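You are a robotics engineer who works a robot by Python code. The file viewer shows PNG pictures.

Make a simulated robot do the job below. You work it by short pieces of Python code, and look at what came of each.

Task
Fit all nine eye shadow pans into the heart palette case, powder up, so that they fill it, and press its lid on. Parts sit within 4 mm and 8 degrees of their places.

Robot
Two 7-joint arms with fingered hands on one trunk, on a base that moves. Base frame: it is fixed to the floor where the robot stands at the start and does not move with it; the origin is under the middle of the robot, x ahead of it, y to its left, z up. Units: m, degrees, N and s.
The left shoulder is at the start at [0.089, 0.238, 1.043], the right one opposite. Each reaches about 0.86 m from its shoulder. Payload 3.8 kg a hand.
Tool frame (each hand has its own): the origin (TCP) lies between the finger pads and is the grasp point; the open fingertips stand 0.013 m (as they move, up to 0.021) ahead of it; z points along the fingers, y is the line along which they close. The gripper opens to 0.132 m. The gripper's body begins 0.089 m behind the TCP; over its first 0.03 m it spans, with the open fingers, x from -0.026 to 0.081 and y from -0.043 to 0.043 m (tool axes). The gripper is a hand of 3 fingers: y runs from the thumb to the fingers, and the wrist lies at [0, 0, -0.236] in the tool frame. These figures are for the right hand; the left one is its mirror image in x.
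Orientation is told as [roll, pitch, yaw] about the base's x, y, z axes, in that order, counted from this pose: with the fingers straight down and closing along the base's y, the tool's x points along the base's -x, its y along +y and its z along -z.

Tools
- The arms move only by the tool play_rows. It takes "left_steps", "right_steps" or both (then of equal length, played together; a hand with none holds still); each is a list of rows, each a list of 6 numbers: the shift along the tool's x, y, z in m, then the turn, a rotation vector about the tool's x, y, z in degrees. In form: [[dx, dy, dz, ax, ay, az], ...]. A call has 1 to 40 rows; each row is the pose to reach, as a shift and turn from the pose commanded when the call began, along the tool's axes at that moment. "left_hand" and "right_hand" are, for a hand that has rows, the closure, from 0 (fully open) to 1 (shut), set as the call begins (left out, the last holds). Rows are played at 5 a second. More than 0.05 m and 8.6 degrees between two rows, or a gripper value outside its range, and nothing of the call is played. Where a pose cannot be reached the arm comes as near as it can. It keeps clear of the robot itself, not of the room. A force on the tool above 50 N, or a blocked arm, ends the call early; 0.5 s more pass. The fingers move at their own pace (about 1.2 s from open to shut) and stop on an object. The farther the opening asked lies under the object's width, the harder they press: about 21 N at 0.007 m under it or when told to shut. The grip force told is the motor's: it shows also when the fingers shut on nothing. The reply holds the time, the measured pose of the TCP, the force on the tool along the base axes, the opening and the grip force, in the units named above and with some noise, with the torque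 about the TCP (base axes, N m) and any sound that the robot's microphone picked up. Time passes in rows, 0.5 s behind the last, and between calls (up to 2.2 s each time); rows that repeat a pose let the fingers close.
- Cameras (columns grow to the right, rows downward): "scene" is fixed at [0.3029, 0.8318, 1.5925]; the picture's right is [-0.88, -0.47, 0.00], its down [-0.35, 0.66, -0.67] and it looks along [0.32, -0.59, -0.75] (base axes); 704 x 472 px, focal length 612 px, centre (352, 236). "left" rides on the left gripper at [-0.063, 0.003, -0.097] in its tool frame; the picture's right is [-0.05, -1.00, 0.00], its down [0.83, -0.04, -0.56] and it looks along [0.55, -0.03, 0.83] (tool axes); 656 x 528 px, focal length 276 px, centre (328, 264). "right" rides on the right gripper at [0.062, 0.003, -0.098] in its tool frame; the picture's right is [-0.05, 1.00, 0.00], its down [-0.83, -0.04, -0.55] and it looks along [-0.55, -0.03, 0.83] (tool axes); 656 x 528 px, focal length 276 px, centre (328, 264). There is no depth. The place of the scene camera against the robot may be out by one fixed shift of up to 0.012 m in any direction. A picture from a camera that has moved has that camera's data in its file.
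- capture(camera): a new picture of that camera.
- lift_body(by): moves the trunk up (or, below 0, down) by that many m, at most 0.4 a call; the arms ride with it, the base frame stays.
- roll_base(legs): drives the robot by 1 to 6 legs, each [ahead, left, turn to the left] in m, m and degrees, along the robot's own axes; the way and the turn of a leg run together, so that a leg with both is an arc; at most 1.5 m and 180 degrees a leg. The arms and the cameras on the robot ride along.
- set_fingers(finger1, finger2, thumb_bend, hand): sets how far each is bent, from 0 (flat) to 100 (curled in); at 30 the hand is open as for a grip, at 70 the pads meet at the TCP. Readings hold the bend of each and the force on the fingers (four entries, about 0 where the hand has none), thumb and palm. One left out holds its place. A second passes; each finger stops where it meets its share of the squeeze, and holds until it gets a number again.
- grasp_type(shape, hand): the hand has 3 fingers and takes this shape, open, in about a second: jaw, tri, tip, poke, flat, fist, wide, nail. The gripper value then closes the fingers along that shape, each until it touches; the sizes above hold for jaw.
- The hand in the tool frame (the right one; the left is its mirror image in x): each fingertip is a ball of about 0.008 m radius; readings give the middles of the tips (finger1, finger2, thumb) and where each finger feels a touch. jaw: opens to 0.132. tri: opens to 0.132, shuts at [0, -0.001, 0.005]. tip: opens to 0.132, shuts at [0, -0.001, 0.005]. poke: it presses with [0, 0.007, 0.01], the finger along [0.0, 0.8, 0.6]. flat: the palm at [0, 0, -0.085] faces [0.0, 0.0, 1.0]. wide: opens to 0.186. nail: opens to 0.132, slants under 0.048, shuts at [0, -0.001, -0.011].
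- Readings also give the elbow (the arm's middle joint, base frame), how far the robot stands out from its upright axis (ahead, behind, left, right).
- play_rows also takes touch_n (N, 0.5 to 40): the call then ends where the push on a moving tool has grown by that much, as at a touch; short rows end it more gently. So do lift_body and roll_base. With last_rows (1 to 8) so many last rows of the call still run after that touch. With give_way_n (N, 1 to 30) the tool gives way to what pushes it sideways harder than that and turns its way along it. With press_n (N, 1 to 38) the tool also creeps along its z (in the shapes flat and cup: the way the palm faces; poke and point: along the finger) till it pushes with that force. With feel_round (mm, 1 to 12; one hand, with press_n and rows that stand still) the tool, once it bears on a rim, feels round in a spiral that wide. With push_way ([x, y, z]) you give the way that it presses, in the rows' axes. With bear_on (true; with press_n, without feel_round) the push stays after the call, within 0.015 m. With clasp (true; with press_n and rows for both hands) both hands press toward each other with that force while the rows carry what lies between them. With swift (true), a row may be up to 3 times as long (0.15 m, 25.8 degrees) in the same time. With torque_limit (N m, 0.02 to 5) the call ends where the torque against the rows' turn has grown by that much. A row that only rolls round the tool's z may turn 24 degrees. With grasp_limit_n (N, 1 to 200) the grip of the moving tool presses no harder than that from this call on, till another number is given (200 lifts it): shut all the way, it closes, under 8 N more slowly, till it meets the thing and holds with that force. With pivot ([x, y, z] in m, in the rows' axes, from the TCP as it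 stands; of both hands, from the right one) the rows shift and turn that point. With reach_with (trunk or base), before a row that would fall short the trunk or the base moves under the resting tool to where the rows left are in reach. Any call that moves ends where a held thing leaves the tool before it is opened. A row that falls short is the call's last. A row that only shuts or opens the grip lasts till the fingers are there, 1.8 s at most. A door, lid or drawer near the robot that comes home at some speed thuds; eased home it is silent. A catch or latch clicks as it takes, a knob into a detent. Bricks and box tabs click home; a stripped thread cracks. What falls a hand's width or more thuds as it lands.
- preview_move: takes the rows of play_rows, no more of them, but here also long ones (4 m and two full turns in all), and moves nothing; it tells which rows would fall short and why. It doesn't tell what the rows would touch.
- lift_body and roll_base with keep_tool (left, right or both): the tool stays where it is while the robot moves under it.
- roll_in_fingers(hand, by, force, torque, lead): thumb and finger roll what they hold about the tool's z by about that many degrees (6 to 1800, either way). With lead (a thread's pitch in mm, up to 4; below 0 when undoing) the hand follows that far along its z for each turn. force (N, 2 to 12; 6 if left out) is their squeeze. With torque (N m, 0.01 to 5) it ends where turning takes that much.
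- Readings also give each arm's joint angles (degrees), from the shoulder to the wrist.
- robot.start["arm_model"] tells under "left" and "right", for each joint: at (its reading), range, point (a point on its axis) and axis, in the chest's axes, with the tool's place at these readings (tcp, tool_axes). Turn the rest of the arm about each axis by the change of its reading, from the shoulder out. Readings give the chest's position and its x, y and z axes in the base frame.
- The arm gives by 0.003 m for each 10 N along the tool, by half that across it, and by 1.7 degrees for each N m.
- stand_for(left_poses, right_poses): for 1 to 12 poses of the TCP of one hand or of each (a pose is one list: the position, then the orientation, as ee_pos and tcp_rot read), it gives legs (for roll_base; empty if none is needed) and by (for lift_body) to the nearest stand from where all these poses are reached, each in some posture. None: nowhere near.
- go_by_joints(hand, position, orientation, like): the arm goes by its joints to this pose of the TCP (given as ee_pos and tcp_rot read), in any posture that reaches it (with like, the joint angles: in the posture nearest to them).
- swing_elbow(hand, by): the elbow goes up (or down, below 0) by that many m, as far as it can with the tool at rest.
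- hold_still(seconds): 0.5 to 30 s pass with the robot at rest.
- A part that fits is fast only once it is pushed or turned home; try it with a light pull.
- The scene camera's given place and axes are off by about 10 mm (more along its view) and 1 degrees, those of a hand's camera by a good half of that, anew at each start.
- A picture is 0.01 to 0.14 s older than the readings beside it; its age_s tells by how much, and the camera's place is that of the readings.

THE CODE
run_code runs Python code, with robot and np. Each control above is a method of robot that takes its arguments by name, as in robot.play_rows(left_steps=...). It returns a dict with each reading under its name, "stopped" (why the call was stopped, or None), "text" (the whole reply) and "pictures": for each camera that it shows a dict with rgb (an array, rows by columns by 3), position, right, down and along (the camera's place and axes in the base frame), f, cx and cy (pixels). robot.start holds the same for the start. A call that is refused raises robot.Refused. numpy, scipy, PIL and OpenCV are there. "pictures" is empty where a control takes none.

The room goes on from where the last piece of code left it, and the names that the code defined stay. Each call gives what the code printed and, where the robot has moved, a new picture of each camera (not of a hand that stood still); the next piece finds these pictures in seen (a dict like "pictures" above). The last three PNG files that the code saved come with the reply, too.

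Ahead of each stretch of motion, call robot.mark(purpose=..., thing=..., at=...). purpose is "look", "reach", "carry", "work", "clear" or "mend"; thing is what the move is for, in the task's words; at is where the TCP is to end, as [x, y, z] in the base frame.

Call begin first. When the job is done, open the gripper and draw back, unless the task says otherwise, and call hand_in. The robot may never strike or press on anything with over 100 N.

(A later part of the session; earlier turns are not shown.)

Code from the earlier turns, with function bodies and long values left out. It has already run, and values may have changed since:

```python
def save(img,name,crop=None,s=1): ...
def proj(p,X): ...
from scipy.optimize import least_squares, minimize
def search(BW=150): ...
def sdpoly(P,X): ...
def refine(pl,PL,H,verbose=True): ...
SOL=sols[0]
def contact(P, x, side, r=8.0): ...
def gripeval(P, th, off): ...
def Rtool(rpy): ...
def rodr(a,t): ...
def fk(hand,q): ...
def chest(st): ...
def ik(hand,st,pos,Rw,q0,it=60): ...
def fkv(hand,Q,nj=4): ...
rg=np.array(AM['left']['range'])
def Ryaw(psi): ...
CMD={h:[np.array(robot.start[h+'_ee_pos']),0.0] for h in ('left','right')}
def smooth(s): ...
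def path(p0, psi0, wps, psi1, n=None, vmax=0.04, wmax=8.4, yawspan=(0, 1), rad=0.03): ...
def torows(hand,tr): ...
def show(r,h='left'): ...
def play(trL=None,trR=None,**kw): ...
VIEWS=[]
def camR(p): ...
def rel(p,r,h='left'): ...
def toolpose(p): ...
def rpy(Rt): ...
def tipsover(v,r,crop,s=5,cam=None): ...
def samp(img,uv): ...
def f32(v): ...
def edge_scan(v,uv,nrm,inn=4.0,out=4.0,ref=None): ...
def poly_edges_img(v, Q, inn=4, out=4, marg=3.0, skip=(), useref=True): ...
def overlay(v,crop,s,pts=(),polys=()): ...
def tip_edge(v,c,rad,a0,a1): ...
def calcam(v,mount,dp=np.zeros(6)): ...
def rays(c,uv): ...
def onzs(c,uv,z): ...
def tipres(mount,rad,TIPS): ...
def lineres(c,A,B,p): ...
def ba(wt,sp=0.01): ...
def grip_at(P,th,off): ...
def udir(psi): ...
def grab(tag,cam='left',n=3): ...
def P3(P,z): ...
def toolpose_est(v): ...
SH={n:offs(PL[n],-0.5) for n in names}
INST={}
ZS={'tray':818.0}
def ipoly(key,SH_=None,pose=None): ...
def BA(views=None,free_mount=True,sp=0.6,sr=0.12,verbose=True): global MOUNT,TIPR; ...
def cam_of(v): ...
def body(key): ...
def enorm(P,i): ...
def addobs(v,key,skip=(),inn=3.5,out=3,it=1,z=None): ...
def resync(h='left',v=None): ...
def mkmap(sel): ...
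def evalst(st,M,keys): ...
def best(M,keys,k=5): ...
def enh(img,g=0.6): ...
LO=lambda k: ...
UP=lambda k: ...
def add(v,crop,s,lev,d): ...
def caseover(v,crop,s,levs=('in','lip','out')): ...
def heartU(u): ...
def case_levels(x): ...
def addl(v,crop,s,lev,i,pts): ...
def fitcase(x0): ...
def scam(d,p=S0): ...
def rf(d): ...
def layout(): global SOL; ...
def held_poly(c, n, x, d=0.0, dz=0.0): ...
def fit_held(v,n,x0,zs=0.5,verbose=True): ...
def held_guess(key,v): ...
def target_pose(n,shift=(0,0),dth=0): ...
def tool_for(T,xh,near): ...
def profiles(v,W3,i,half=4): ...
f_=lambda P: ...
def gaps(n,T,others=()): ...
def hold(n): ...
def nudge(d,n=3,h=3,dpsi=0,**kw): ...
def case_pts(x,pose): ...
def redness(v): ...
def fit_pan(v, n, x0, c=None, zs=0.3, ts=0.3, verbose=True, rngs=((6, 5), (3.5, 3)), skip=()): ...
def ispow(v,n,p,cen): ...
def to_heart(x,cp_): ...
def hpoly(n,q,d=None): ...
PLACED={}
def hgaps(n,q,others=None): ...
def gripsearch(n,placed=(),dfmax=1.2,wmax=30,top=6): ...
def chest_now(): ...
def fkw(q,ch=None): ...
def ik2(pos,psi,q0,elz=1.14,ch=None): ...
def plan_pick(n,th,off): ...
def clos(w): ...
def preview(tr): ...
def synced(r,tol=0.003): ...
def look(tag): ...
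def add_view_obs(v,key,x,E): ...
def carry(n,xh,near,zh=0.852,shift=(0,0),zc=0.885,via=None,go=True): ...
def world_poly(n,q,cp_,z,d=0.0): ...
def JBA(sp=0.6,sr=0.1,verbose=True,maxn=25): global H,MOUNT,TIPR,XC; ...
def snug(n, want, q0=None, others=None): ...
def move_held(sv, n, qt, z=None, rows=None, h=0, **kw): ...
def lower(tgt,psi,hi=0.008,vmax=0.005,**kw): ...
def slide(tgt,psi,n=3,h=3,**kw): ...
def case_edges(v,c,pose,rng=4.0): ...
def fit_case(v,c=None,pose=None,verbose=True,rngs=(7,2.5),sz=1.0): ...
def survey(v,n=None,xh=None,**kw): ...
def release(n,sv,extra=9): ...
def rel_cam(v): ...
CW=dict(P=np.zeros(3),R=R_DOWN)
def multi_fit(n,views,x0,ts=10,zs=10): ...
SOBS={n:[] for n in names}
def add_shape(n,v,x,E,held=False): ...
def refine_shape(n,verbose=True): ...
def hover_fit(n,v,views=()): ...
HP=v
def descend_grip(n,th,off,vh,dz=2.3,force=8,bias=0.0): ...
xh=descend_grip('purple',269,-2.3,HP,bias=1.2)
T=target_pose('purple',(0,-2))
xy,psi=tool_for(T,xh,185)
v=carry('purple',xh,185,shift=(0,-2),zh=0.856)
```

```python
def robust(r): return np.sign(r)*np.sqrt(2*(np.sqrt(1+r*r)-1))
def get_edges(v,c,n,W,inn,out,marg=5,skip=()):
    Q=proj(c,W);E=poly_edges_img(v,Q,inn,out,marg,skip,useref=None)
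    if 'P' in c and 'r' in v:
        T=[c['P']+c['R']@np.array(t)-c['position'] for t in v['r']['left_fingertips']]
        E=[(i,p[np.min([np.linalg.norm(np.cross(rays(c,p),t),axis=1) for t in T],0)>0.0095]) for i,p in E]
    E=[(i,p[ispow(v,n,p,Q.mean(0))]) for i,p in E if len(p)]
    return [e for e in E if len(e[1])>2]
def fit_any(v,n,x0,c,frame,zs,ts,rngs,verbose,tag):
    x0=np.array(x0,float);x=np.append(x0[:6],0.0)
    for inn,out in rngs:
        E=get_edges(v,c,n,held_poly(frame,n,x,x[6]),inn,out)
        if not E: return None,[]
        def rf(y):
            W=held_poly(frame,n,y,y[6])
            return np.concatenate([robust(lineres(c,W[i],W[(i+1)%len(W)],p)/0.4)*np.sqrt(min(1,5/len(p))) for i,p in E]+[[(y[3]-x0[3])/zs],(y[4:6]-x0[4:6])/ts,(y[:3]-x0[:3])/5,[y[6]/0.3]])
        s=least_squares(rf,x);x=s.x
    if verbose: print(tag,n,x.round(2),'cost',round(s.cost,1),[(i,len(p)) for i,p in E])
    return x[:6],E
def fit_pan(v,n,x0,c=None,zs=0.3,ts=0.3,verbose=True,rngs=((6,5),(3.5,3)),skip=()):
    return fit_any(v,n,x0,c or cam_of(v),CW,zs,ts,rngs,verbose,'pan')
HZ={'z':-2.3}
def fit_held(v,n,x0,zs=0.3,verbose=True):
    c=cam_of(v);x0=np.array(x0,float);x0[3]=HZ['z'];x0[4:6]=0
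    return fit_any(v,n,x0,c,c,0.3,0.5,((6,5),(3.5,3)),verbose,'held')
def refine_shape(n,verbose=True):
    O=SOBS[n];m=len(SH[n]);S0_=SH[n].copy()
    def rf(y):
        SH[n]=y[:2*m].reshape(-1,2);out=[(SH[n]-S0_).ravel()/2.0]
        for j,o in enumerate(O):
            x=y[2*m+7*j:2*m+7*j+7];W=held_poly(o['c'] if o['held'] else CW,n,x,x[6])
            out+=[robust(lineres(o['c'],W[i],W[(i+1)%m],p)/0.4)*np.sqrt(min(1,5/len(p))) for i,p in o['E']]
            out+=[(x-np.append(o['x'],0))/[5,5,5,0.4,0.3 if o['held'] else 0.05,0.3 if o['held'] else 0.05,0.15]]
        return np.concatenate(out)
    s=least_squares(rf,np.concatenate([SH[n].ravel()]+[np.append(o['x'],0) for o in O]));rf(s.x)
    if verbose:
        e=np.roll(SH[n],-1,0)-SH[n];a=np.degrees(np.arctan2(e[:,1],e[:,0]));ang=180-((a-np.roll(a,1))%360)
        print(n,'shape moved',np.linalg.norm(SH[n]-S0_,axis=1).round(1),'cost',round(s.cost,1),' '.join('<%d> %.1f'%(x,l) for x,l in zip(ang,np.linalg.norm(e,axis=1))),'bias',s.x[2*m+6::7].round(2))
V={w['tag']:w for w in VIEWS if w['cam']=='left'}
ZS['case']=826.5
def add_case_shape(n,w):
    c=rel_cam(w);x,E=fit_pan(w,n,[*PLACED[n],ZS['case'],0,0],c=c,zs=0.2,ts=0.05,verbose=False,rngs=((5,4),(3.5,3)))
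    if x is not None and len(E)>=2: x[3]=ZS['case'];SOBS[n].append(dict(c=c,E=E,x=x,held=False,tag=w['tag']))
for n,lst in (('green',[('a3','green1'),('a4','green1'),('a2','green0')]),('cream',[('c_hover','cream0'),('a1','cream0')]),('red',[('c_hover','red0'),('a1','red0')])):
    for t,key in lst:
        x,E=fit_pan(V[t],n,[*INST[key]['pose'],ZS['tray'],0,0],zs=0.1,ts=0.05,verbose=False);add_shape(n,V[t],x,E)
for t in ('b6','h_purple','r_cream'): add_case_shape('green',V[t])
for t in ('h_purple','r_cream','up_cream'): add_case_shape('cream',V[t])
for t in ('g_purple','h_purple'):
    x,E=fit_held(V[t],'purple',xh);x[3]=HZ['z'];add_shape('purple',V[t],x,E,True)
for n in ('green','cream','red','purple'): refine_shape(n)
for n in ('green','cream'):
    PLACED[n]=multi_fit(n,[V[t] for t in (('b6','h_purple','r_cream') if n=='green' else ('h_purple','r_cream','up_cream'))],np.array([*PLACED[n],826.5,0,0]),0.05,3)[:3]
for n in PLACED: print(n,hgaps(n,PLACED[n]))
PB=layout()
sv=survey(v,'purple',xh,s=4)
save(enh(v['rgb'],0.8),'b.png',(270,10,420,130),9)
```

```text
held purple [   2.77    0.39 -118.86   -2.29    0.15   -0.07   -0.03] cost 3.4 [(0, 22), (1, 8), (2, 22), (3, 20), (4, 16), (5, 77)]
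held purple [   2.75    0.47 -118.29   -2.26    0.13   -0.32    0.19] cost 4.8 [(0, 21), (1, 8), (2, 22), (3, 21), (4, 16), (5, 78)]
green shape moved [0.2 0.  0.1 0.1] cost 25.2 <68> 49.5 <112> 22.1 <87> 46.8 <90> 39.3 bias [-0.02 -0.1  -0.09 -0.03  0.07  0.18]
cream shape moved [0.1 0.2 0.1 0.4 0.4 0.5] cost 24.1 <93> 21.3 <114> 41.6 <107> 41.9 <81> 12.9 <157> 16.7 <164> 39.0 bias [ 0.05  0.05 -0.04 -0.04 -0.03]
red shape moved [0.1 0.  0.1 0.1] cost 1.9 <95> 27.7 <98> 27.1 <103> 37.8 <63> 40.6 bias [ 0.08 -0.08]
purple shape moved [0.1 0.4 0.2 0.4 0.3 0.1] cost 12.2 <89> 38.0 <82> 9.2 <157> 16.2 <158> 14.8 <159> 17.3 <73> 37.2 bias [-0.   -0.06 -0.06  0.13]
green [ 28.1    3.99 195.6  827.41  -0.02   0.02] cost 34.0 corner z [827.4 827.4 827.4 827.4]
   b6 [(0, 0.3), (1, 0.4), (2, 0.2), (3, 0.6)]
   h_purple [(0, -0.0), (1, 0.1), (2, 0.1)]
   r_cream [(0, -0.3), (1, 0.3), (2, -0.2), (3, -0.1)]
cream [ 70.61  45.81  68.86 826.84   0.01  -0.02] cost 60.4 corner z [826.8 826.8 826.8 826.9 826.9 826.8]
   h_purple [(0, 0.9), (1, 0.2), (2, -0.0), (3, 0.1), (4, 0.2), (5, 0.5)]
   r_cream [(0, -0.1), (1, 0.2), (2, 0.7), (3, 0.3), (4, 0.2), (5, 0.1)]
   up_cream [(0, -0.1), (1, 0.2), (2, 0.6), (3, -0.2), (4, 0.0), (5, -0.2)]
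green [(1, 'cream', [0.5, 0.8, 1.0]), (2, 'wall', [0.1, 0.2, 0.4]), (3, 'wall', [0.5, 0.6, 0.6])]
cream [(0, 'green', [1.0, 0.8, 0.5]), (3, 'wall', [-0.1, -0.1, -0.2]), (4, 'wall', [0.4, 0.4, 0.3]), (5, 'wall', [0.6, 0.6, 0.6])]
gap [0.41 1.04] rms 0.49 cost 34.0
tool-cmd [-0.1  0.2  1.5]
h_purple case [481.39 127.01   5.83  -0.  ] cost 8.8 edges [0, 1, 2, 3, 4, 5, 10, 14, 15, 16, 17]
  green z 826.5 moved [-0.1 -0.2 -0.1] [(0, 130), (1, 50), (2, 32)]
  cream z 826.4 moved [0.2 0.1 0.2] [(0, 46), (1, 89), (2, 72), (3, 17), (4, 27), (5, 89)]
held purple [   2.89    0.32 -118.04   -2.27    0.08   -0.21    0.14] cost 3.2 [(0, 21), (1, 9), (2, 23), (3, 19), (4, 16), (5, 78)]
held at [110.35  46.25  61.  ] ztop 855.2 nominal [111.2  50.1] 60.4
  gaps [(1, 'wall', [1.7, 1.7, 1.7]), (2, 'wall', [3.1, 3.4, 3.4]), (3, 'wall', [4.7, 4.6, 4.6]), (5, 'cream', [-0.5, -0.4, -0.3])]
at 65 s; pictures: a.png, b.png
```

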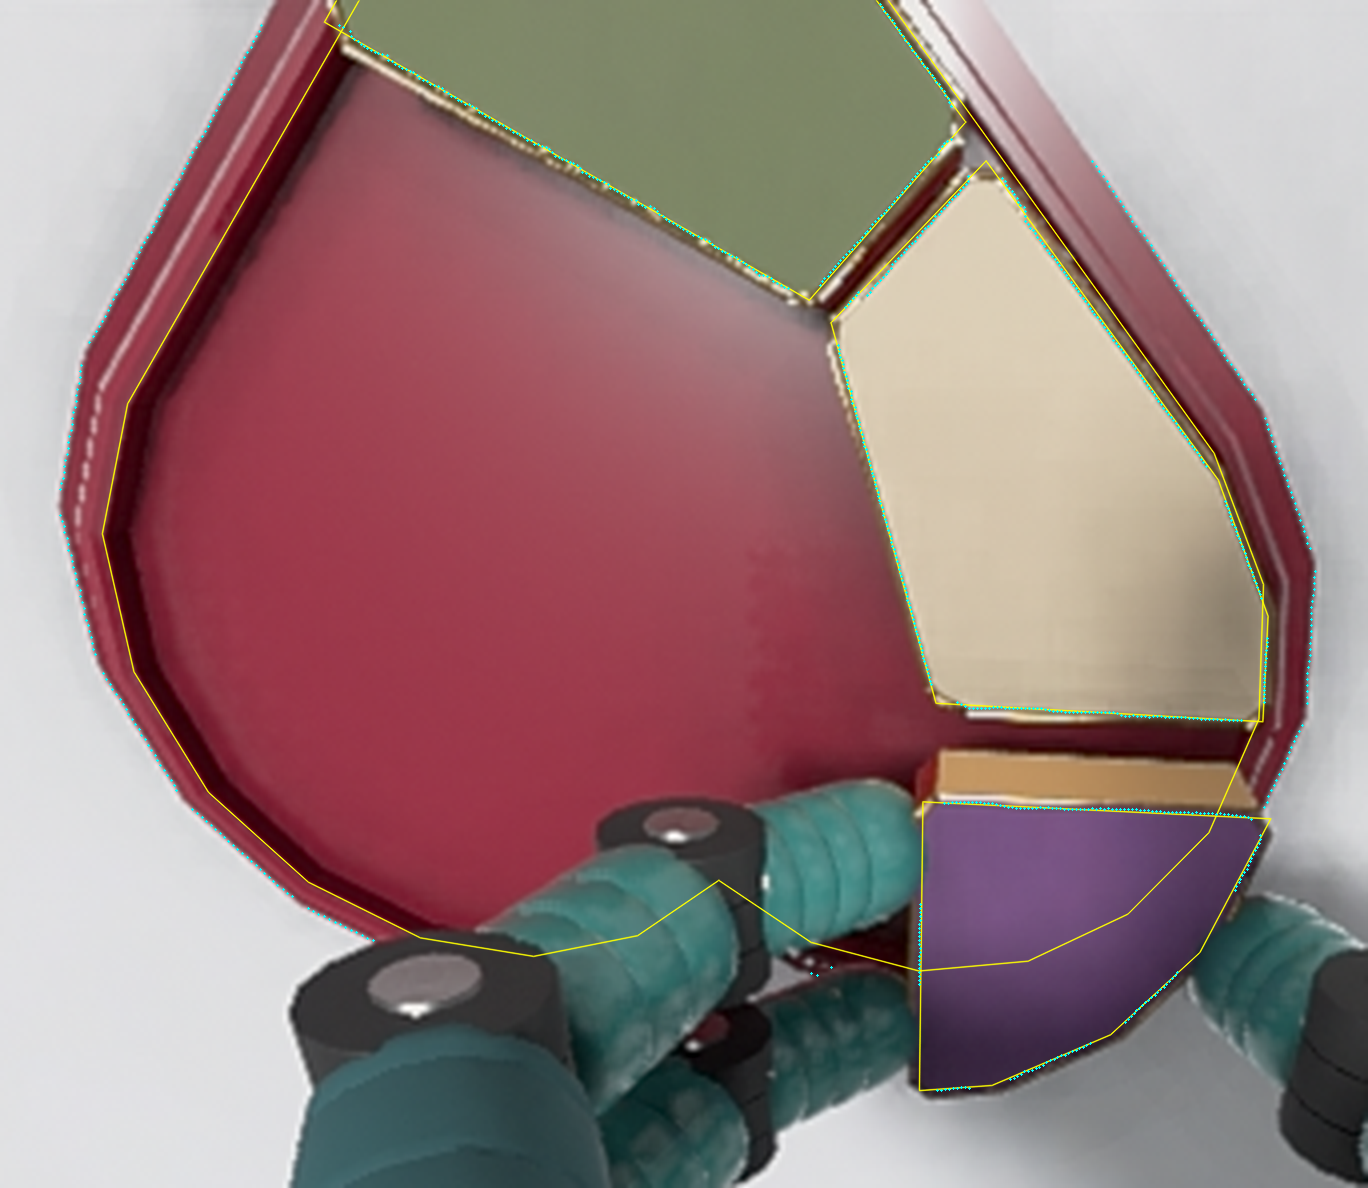

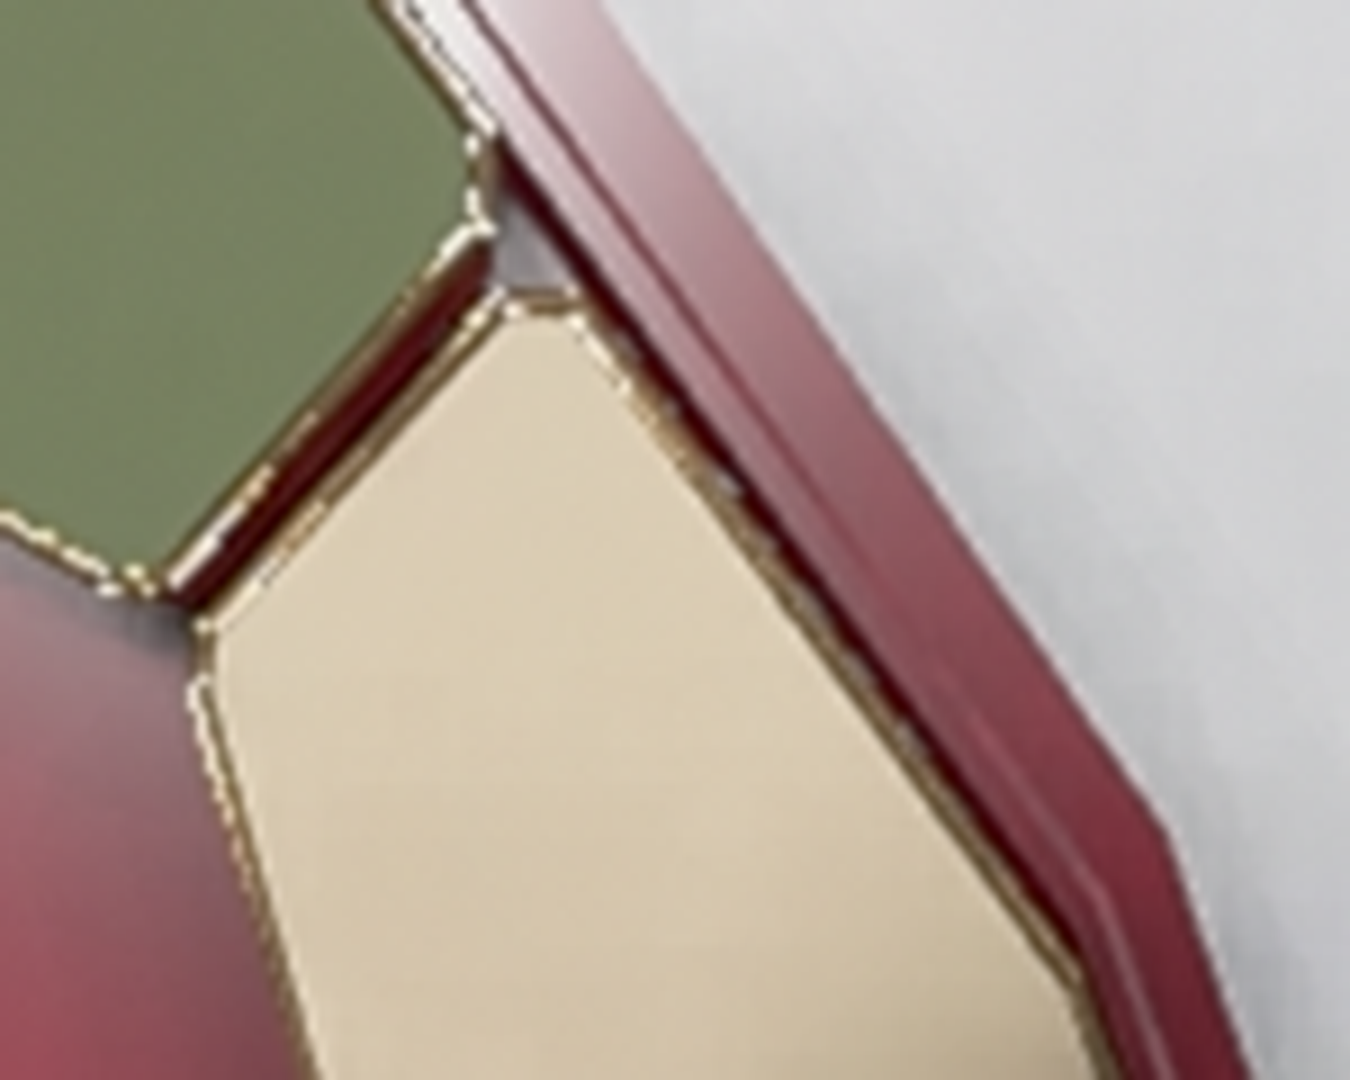

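```python
RIM=1.1;ZS['case']=826.7
for m in sv['res']: PLACED[m]=(PLACED[m]+sv['res'][m])/2
qs=snug('purple',{5:('cream',0.0),1:('wall',0.2),2:('wall',0.2),3:('wall',0.2),4:('wall',0.2)});print(qs,hgaps('purple',qs))
q1=snug('purple',{5:('cream',2.2)},qs+[2,-3,0]);print(q1,hgaps('purple',q1))
tgt,psi=move_held(sv,'purple',q1,0.8362)
r=lower(tgt,psi,touch_n=3);synced(r)
v=look('l_purple');sv=survey(v,'purple',sv['xh'],s=3)
```

```text
[110.91716686  51.62777525  61.67490335] [(1, 'wall', [0.4, 0.4, 0.4]), (2, 'wall', [0.3, 0.3, 0.3]), (3, 'wall', [0.2, 0.2, 0.2]), (4, 'wall', [0.5, 0.3, 0.1]), (5, 'cream', [-0.0, 0.2, 0.5])]
[112.78628022  48.62951019  60.74413187] [(1, 'wall', [-0.8, -0.8, -0.9]), (2, 'wall', [0.4, 0.3, 0.3]), (3, 'wall', [1.5, 1.4, 1.4]), (4, 'wall', [2.6, 2.5, 2.3]), (5, 'cream', [2.2, 2.2, 2.2])]
t 66.9 stopped None | pos [0.5918, 0.1879, 0.835] rot [-0.3, 0.1, -175.1] F [-0.7, 0.0, 0.1] open 0.0316 grip 7.4
   tips [[-0.0116, 0.0231, 0.0049], [0.0127, 0.0225, 0.0048], [-0.0002, -0.0252, 0.0037]] ff [4.0, 2.9, 0.1, 0.0, 6.3, 0.1] q [153.8, 59.2, -128.5, 119.1, -66.6, 53.3, 173.0] elbow [0.5124, 0.421, 1.2402]
   > left_touch: [[-0.0123, 0.0173, 0.0053], [0.0118, 0.0177, 0.0046], [-0.0028, -0.0189, 0.0041]]
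   > left joints allow a turn about the tool's z of: [350.0, -10.0]
   > stops so far: 1
cam-cmd [-0.4 -1.   1. ] [-0.25  0.12  0.12] ee-cmd [0.2 0.7 0.3]
tool-cmd [-0.  -0.1  0.6]
l_purple case [480.36 126.19   5.86   0.01] cost 5.9 edges [0, 1, 2, 13, 14, 15, 16, 17]
  green z 826.7 moved [ 0.1 -0.  -0.1] [(0, 115), (1, 64)]
  cream z 826.6 moved [0.2 0.1 0.2] [(0, 59), (1, 109), (2, 86), (3, 21), (4, 33), (5, 111)]
held purple [   2.88    0.32 -117.91   -2.27    0.08   -0.19    0.14] cost 3.5 [(0, 21), (1, 9), (2, 23), (3, 19), (4, 16), (5, 78)]
held at [113.94  49.05  61.1 ] ztop 833.0 nominal [111.2  50.1] 60.4
  gaps [(1, 'wall', [-2.1, -2.1, -2.1]), (2, 'wall', [-0.9, -0.9, -1.0]), (3, 'wall', [0.4, 0.4, 0.4]), (4, 'wall', [1.7, 1.9, 1.7]), (5, 'cream', [3.2, 3.3, 3.4])]
at 67 s; pictures: scene, left, a.png
```

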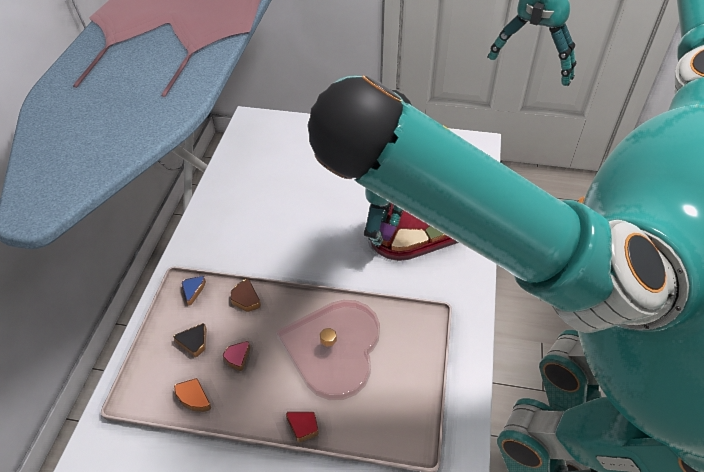

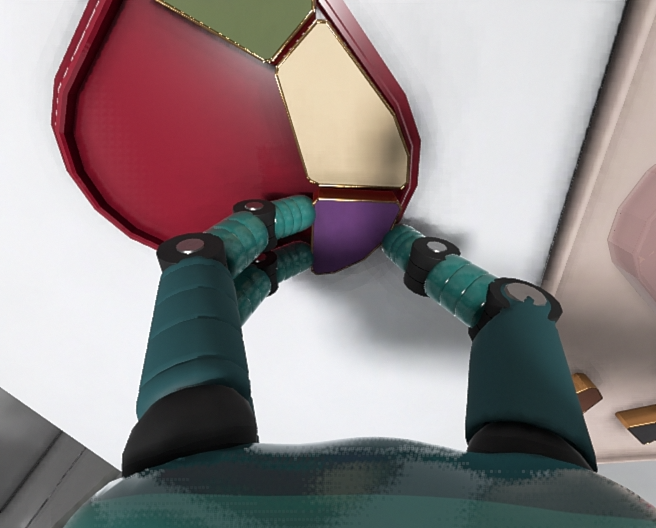

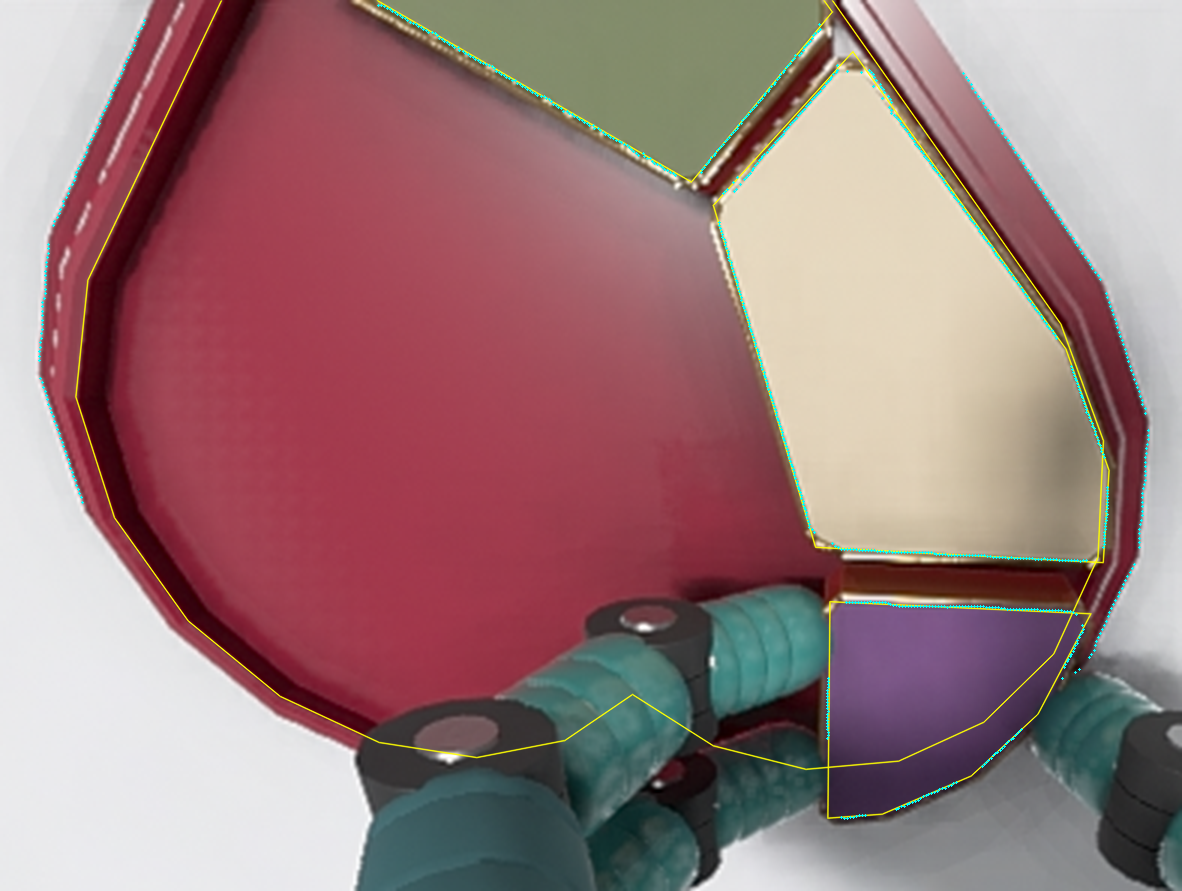

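```python
for m in sv['res']: PLACED[m]=(PLACED[m]+sv['res'][m])/2
q2=snug('purple',{5:('cream',-0.5)},[110.3,48.8,61.0]);print(q2,hgaps('purple',q2))
tgt,psi=move_held(sv,'purple',q2);p,y=CMD['left']
dz=(828.4-833.0)/1000
tr=[(p+(tgt-p)*k/3,y+(psi-y)*k/3) for k in (1,2,3)]+[(tgt+[0,0,dz*k/4],psi) for k in (0,1,2,3,4)]+[(tgt+[0,0,dz],psi)]*2
r=play(tr,touch_n=3)
if r['stopped'] is not None: resync()
v=look('l2_purple');sv=survey(v,'purple',sv['xh'],s=3)
```

```text
[110.16295325  48.80160934  60.80118928] [(1, 'wall', [1.7, 1.7, 1.7]), (2, 'wall', [2.5, 2.5, 2.4]), (3, 'wall', [2.9, 2.9, 2.8]), (4, 'wall', [3.3, 3.0, 2.8]), (5, 'cream', [-0.5, -0.5, -0.5])]
t 69.1 stopped None | pos [0.5887, 0.1872, 0.8303] rot [-0.2, 0.1, -175.7] F [1.2, -0.2, -0.4] open 0.0311 grip 8.4
   tips [[-0.0112, 0.0228, 0.0071], [0.0127, 0.0225, 0.0048], [0.0006, -0.0238, 0.0046]] ff [3.9, 3.1, 0.0, 0.0, 6.6, 0.0] q [155.1, 57.7, -131.1, 119.9, -66.2, 50.6, 172.7] elbow [0.5132, 0.4113, 1.2477]
   > left_mean force: [-0.21, -0.01, -0.27]
   > left_touch: [[-0.0116, 0.0177, 0.0057], [0.0106, 0.0175, 0.0046], [-0.0031, -0.0181, 0.0038]]
   > right_mean force: [-0.04, -0.55, -0.07]
   > left joints allow a turn about the tool's z of: [350.0, -10.0]
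   > stops so far: 1
cam-cmd [-0.1 -0.4 -0.5] [-0.22  0.12 -0.07] ee-cmd [0.8 0.6 0.2]
tool-cmd [0.2 0.1 0.5]
l2_purple case [480.9  126.2    5.82   0.01] cost 7.5 edges [0, 1, 11, 12, 13, 14, 15, 16, 17]
  green z 826.7 moved [-0.1 -0.1  0.1] [(0, 151), (1, 65), (2, 17)]
  cream z 826.6 moved [-0.9 -0.1 -0.5] [(0, 59), (1, 109), (2, 88), (3, 21), (4, 33), (5, 113)]
held purple [   2.99    1.12 -117.87   -2.31   -0.26   -0.2     0.2 ] cost 4.2 [(0, 18), (1, 9), (2, 23), (3, 17), (4, 16), (5, 79)]
held at [109.7   48.26  60.64] ztop 828.3 nominal [111.2  50.1] 60.4
  gaps [(1, 'wall', [2.3, 2.3, 2.3]), (2, 'wall', [3.2, 3.2, 3.1]), (3, 'wall', [3.6, 3.6, 3.5]), (4, 'wall', [3.9, 3.6, 3.3]), (5, 'cream', [-0.9, -0.9, -1.0])]
at 69 s; pictures: scene, left, a.png
```

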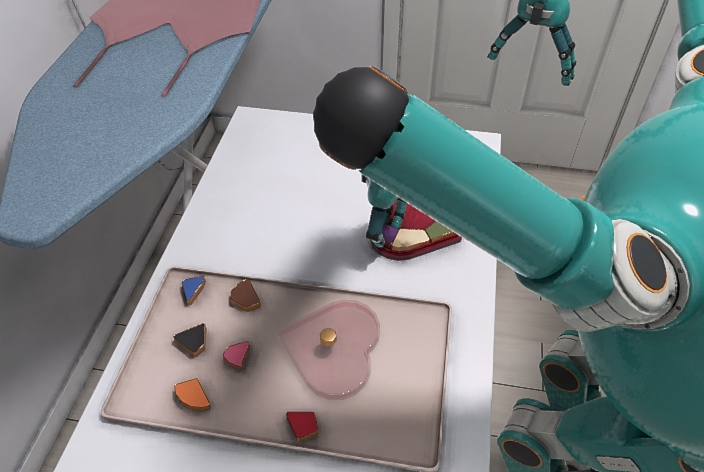

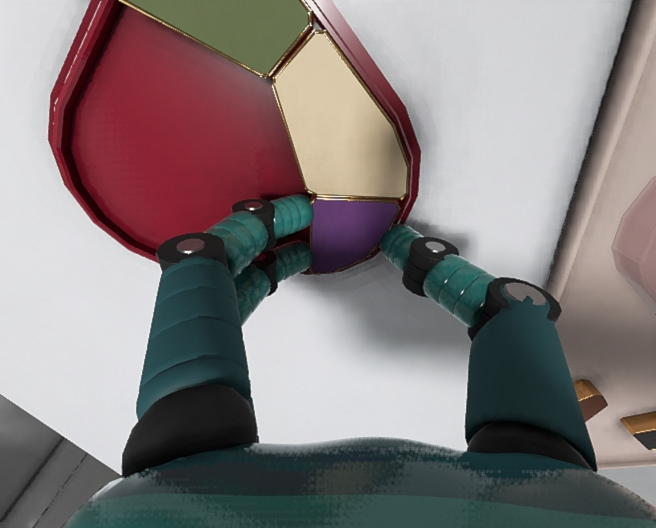

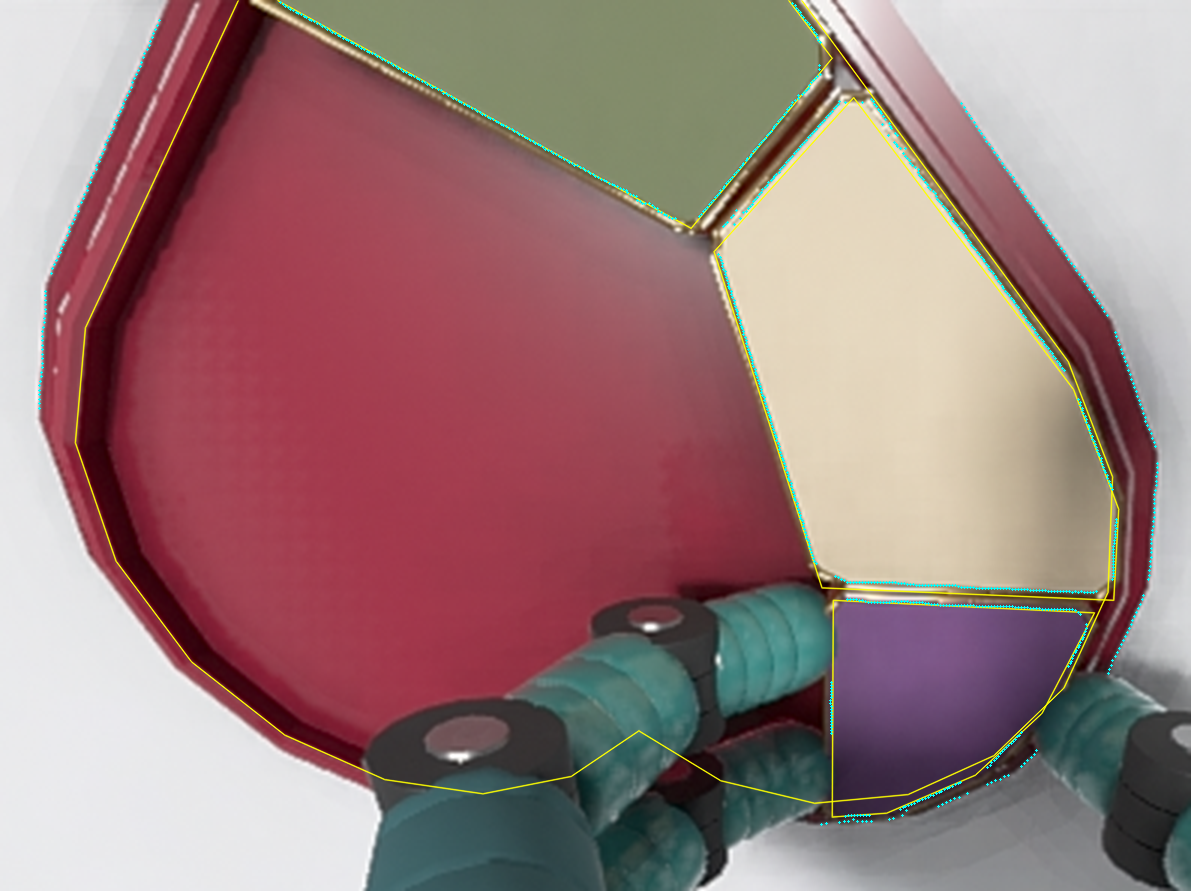

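```python
for m in sv['res']: PLACED[m]=sv['res'][m].copy()
qs=snug('purple',{5:('cream',0.0),1:('wall',0.2),2:('wall',0.2),3:('wall',0.2),4:('wall',0.2)})
print(qs,hgaps('purple',qs),hgaps('purple',sv['qh']))
print(hpoly('purple',qs).round(1))
tgt,psi=move_held(sv,'purple',qs);print(tgt,psi)
```

```text
[110.48897541  51.96787423  62.32232239] [(1, 'wall', [0.6, 0.6, 0.6]), (2, 'wall', [0.3, 0.4, 0.4]), (3, 'wall', [0.2, 0.2, 0.3]), (4, 'wall', [0.4, 0.2, 0.1]), (5, 'cream', [-0.0, 0.5, 1.1])] [(1, 'wall', [2.3, 2.3, 2.3]), (2, 'wall', [3.2, 3.2, 3.1]), (3, 'wall', [3.6, 3.6, 3.5]), (4, 'wall', [3.9, 3.6, 3.3]), (5, 'cream', [-0.2, -0.1, 0.0])]
[[ 93.6  35.7]
 [133.9  36.7]
 [132.2  47.2]
 [123.5  61.4]
 [111.2  70.4]
 [ 93.   75.6]]
[0.58822915 0.19045443 0.83011565] 186.0994803915697
at 69 s; pictures: none, as the robot has not moved
```

```python
qs2=np.array([110.5,51.8,61.8]);tgt,psi=move_held(sv,'purple',qs2)
r=slide(tgt,psi,touch_n=3)
if r['stopped'] is not None: resync()
v=look('s_purple');sv=survey(v,'purple',sv['xh'])
print(sv['qh'],hgaps('purple',sv['qh']))
```

```text
slide [0.41 3.66 0.  ] 1.16
t 70.5 stopped None | pos [0.5873, 0.1904, 0.8319] rot [-0.2, 0.1, -174.4] F [0.3, -0.4, 0.3] open 0.0311 grip 8.0
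   tips [[-0.0112, 0.0228, 0.0071], [0.0127, 0.0225, 0.0048], [0.0006, -0.0238, 0.0046]] ff [4.2, 3.3, 0.0, 0.0, 6.4, 0.0] q [156.9, 57.3, -133.3, 120.1, -64.8, 49.3, 172.7] elbow [0.5091, 0.4093, 1.2549]
   > left_mean force: [-0.08, -0.33, -0.37]
   > left_touch: [[-0.0119, 0.0178, 0.0058], [0.0107, 0.0175, 0.0053], [-0.0021, -0.0181, 0.0045]]
   > right_mean force: [0.17, 0.01, -0.05]
   > left joints allow a turn about the tool's z of: [350.0, -10.0]
   > stops so far: 1
cam-cmd [ 0.2 -0.7  2.5] [-0.2   0.11 -0.06] ee-cmd [-1.   0.1  1.8]
tool-cmd [-0.2 -0.1  1.1]
s_purple case [481.06 126.58   5.68   0.  ] cost 49.8 edges [0, 1, 11, 12, 13, 14, 15, 16, 17]
  green z 826.7 moved [-0.1 -0.1  0.1] [(0, 137), (1, 64), (2, 15)]
  cream z 826.6 moved [-0.7 -0.2  0.5] [(0, 58), (1, 110), (2, 88), (3, 21), (4, 34), (5, 114)]
held purple [   3.03    1.17 -117.95   -2.3    -0.18   -0.18    0.22] cost 3.9 [(0, 17), (1, 9), (2, 23), (3, 17), (4, 17), (5, 79)]
held at [109.75  51.5   61.94] ztop 828.9 nominal [111.2  50.1] 60.4
  gaps [(1, 'wall', [1.5, 1.5, 1.5]), (2, 'wall', [1.3, 1.3, 1.3]), (3, 'wall', [1.0, 1.0, 1.0]), (4, 'wall', [1.0, 0.8, 0.6]), (5, 'cream', [-0.6, -0.2, 0.3])]
[109.74808232  51.49613106  61.93556301] [(1, 'wall', [1.5, 1.5, 1.5]), (2, 'wall', [1.3, 1.3, 1.3]), (3, 'wall', [1.0, 1.0, 1.0]), (4, 'wall', [1.0, 0.8, 0.6]), (5, 'cream', [-0.6, -0.2, 0.3])]
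at 71 s; pictures: scene, left, a.png
```

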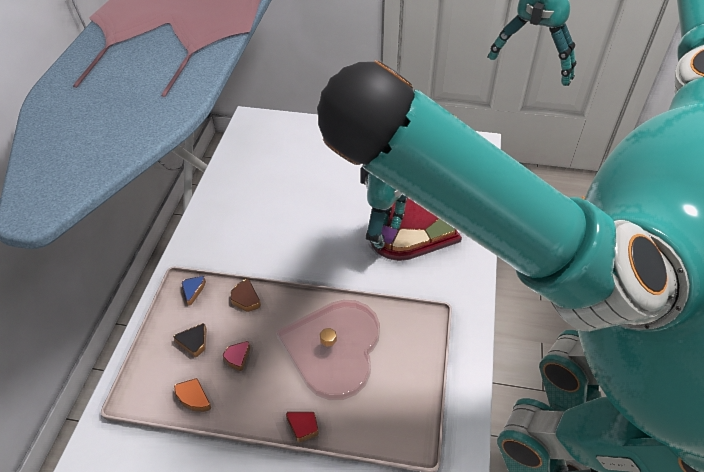

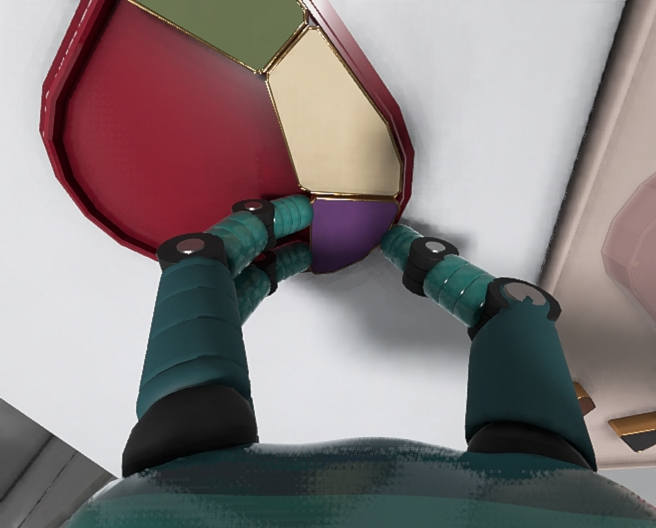

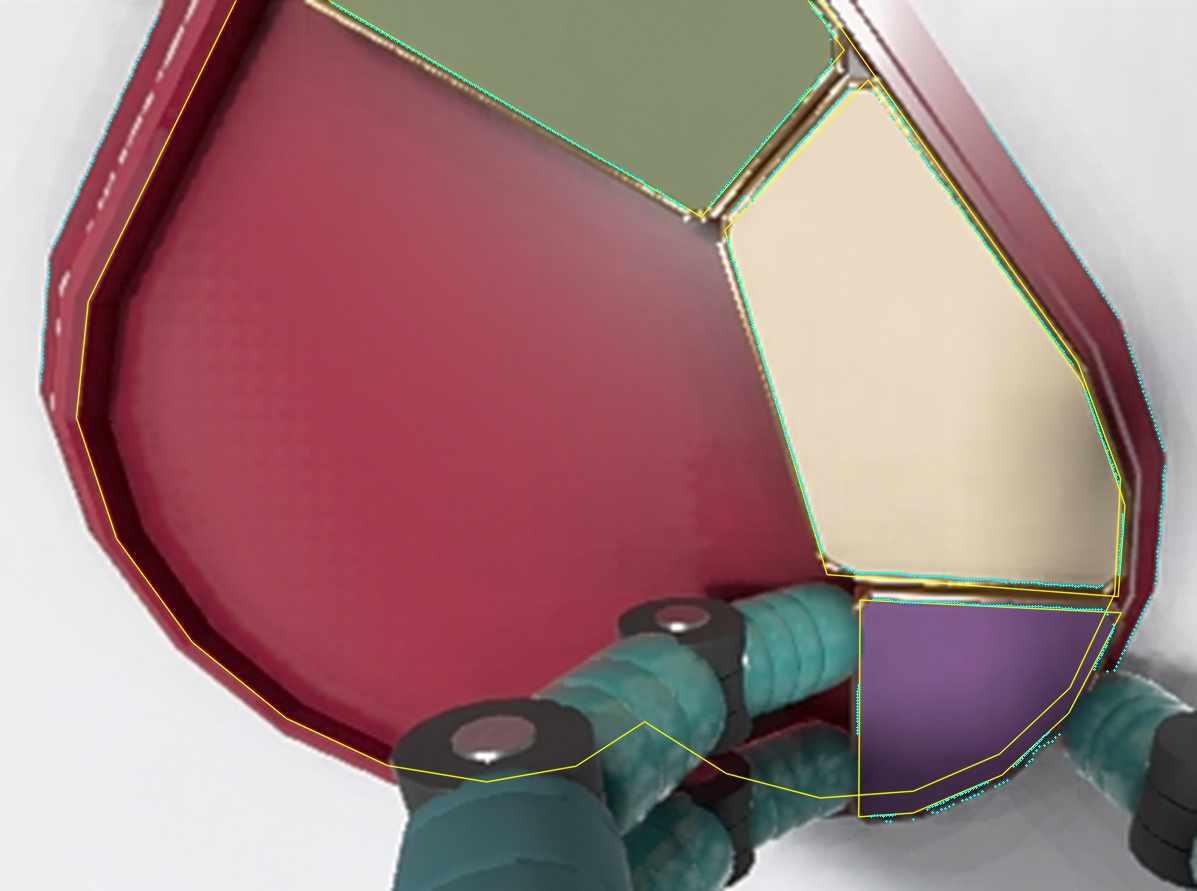

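```python
for m in sv['res']: PLACED[m]=sv['res'][m].copy()
s2=release('purple',sv)
for m in s2['res']: print(m,s2['res'][m].round(2),hgaps(m,s2['res'][m]))
gripsearch('pink',['green','cream','purple'],top=10);plan_pick('pink',87,1);
print(hpoly('pink',np.array([*SOL['pink'][1],SOL['pink'][0]])).round(1))
```

```text
t 71.7 stopped None | pos [0.5873, 0.1906, 0.8318] rot [-0.3, 0.0, -174.4] F [0.1, 0.5, 0.9] open 0.0406 grip 0.0
   tips [[-0.0119, 0.0289, 0.0044], [0.0118, 0.0276, 0.0048], [-0.0009, -0.0283, 0.0043]] ff [0.0, 0.0, 0.0, 0.1, 0.0, 0.0] q [156.8, 57.3, -133.3, 120.1, -64.8, 49.3, 172.7] elbow [0.5091, 0.4093, 1.2549]
   > left_mean force: [0.16, -0.04, 0.25]
   > right_mean force: [-0.11, -0.14, 0.12]
   > left joints allow a turn about the tool's z of: [350.0, -10.0]
   > stops so far: 1
cam-cmd [ 0.1 -0.4  2.4] [-0.23  0.09 -0.07] ee-cmd [-1.   0.3  1.7]
tool-cmd [-0.2 -0.   1.2]
r_purple case [480.94 126.3    5.75   0.01] cost 10.1 edges [0, 1, 11, 12, 13, 14, 15, 16, 17]
  green z 826.8 moved [ 0.1  0.1 -0. ] [(0, 138), (1, 64), (2, 14)]
  cream z 826.3 moved [ 0.3  0.1 -0.1] [(0, 59), (1, 110), (2, 88), (3, 21), (4, 34), (5, 114)]
  purple z 826.6 moved [ 0.   0.4 -0.2] [(0, 63), (1, 9), (2, 22), (3, 21), (4, 29), (5, 77)]
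purple [109.8   51.91  61.69] [(1, 'wall', [1.4, 1.4, 1.4]), (2, 'wall', [1.1, 1.1, 1.1]), (3, 'wall', [0.6, 0.6, 0.6]), (4, 'wall', [0.5, 0.3, 0.1]), (5, 'cream', [0.4, 0.6, 0.9])]
green [ 28.05   3.71 195.64] [(1, 'cream', [-0.2, 0.1, 0.3]), (2, 'wall', [0.4, 0.5, 0.7]), (3, 'wall', [0.4, 0.5, 0.6])]
cream [69.5  45.65 68.91] [(0, 'green', [0.8, 0.5, 0.3]), (2, 'purple', [1.3, 0.4, 0.1]), (3, 'wall', [0.1, 0.0, -0.0]), (4, 'wall', [0.2, 0.1, 0.1]), (5, 'wall', [0.1, 0.1, 0.1])]
purple [109.8   51.91  61.69] [(1, 'wall', [1.4, 1.4, 1.4]), (2, 'wall', [1.1, 1.1, 1.1]), (3, 'wall', [0.6, 0.6, 0.6]), (4, 'wall', [0.5, 0.3, 0.1]), (5, 'cream', [0.4, 0.6, 0.9])]
   pink 88 0.0 worst 10 w 31.6 df 0.8 [ -2.  -2. -10.] {'cream': 1.0, 'purple': -15.2, 'brown': -15.4} psi_place 4
   pink 88 5.0 worst 10 w 32.7 df 0.8 [ -2.  -2. -10.] {'purple': -15.2, 'brown': -14.7} psi_place 4
   pink 332 0.0 worst 15 w 44.1 df -0.2 [ 11. -16.   1.] {'cream': -17.8, 'red': 2.4, 'brown': -2.3} psi_place -112
   pink 340 -4.0 worst 15 w 44.3 df 0.0 [19. -8.  0.] {'cream': -17.0, 'red': 1.6, 'purple': 2.4} psi_place -104
   pink 211 1.0 worst 20 w 40.8 df -0.8 [  3. -13.   4.] {'cream': 1.0, 'red': -15.1, 'purple': -0.1, 'brown': -8.1} psi_place 127
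   pink 289 0.0 worst 22 w 29.3 df 0.3 [ 31. -32. -19.] {'red': 2.7, 'purple': -15.2, 'brown': -15.7} psi_place -155
   pink 325 2.0 worst 25 w 44.4 df 0.3 [ 12. -23. -10.] {'cream': -18.4, 'red': 3.9, 'purple': 3.1, 'brown': -6.9} psi_place -119
   pink 282 0.0 worst 27 w 28.8 df -0.1 [ 24. -39. -12.] {'red': 0.2, 'purple': -15.3, 'brown': -15.3} psi_place -162
   pink 245 -3.0 worst 26 w 32.0 df -0.1 [ 37. -13.  25.] {'red': -12.6, 'purple': -14.3, 'brown': -14.8} psi_place 161
   pink 296 0.0 worst 27 w 30.8 df 0.8 [ 38. -25. -26.] {'cream': 1.8, 'purple': -15.2, 'brown': -15.3} psi_place -148
pink psi 106.1 mid [679.6 497. ] w 31.8 df 1.3 [-3. -3. -9.] clear when open {'tray': 95.1, 'black': 13.6}
[[135.   33.6]
 [ 88.5  33.6]
 [104.4   4. ]
 [120.1   0.6]
 [130.6  13.4]]
at 72 s; pictures: scene, left, a.png
```

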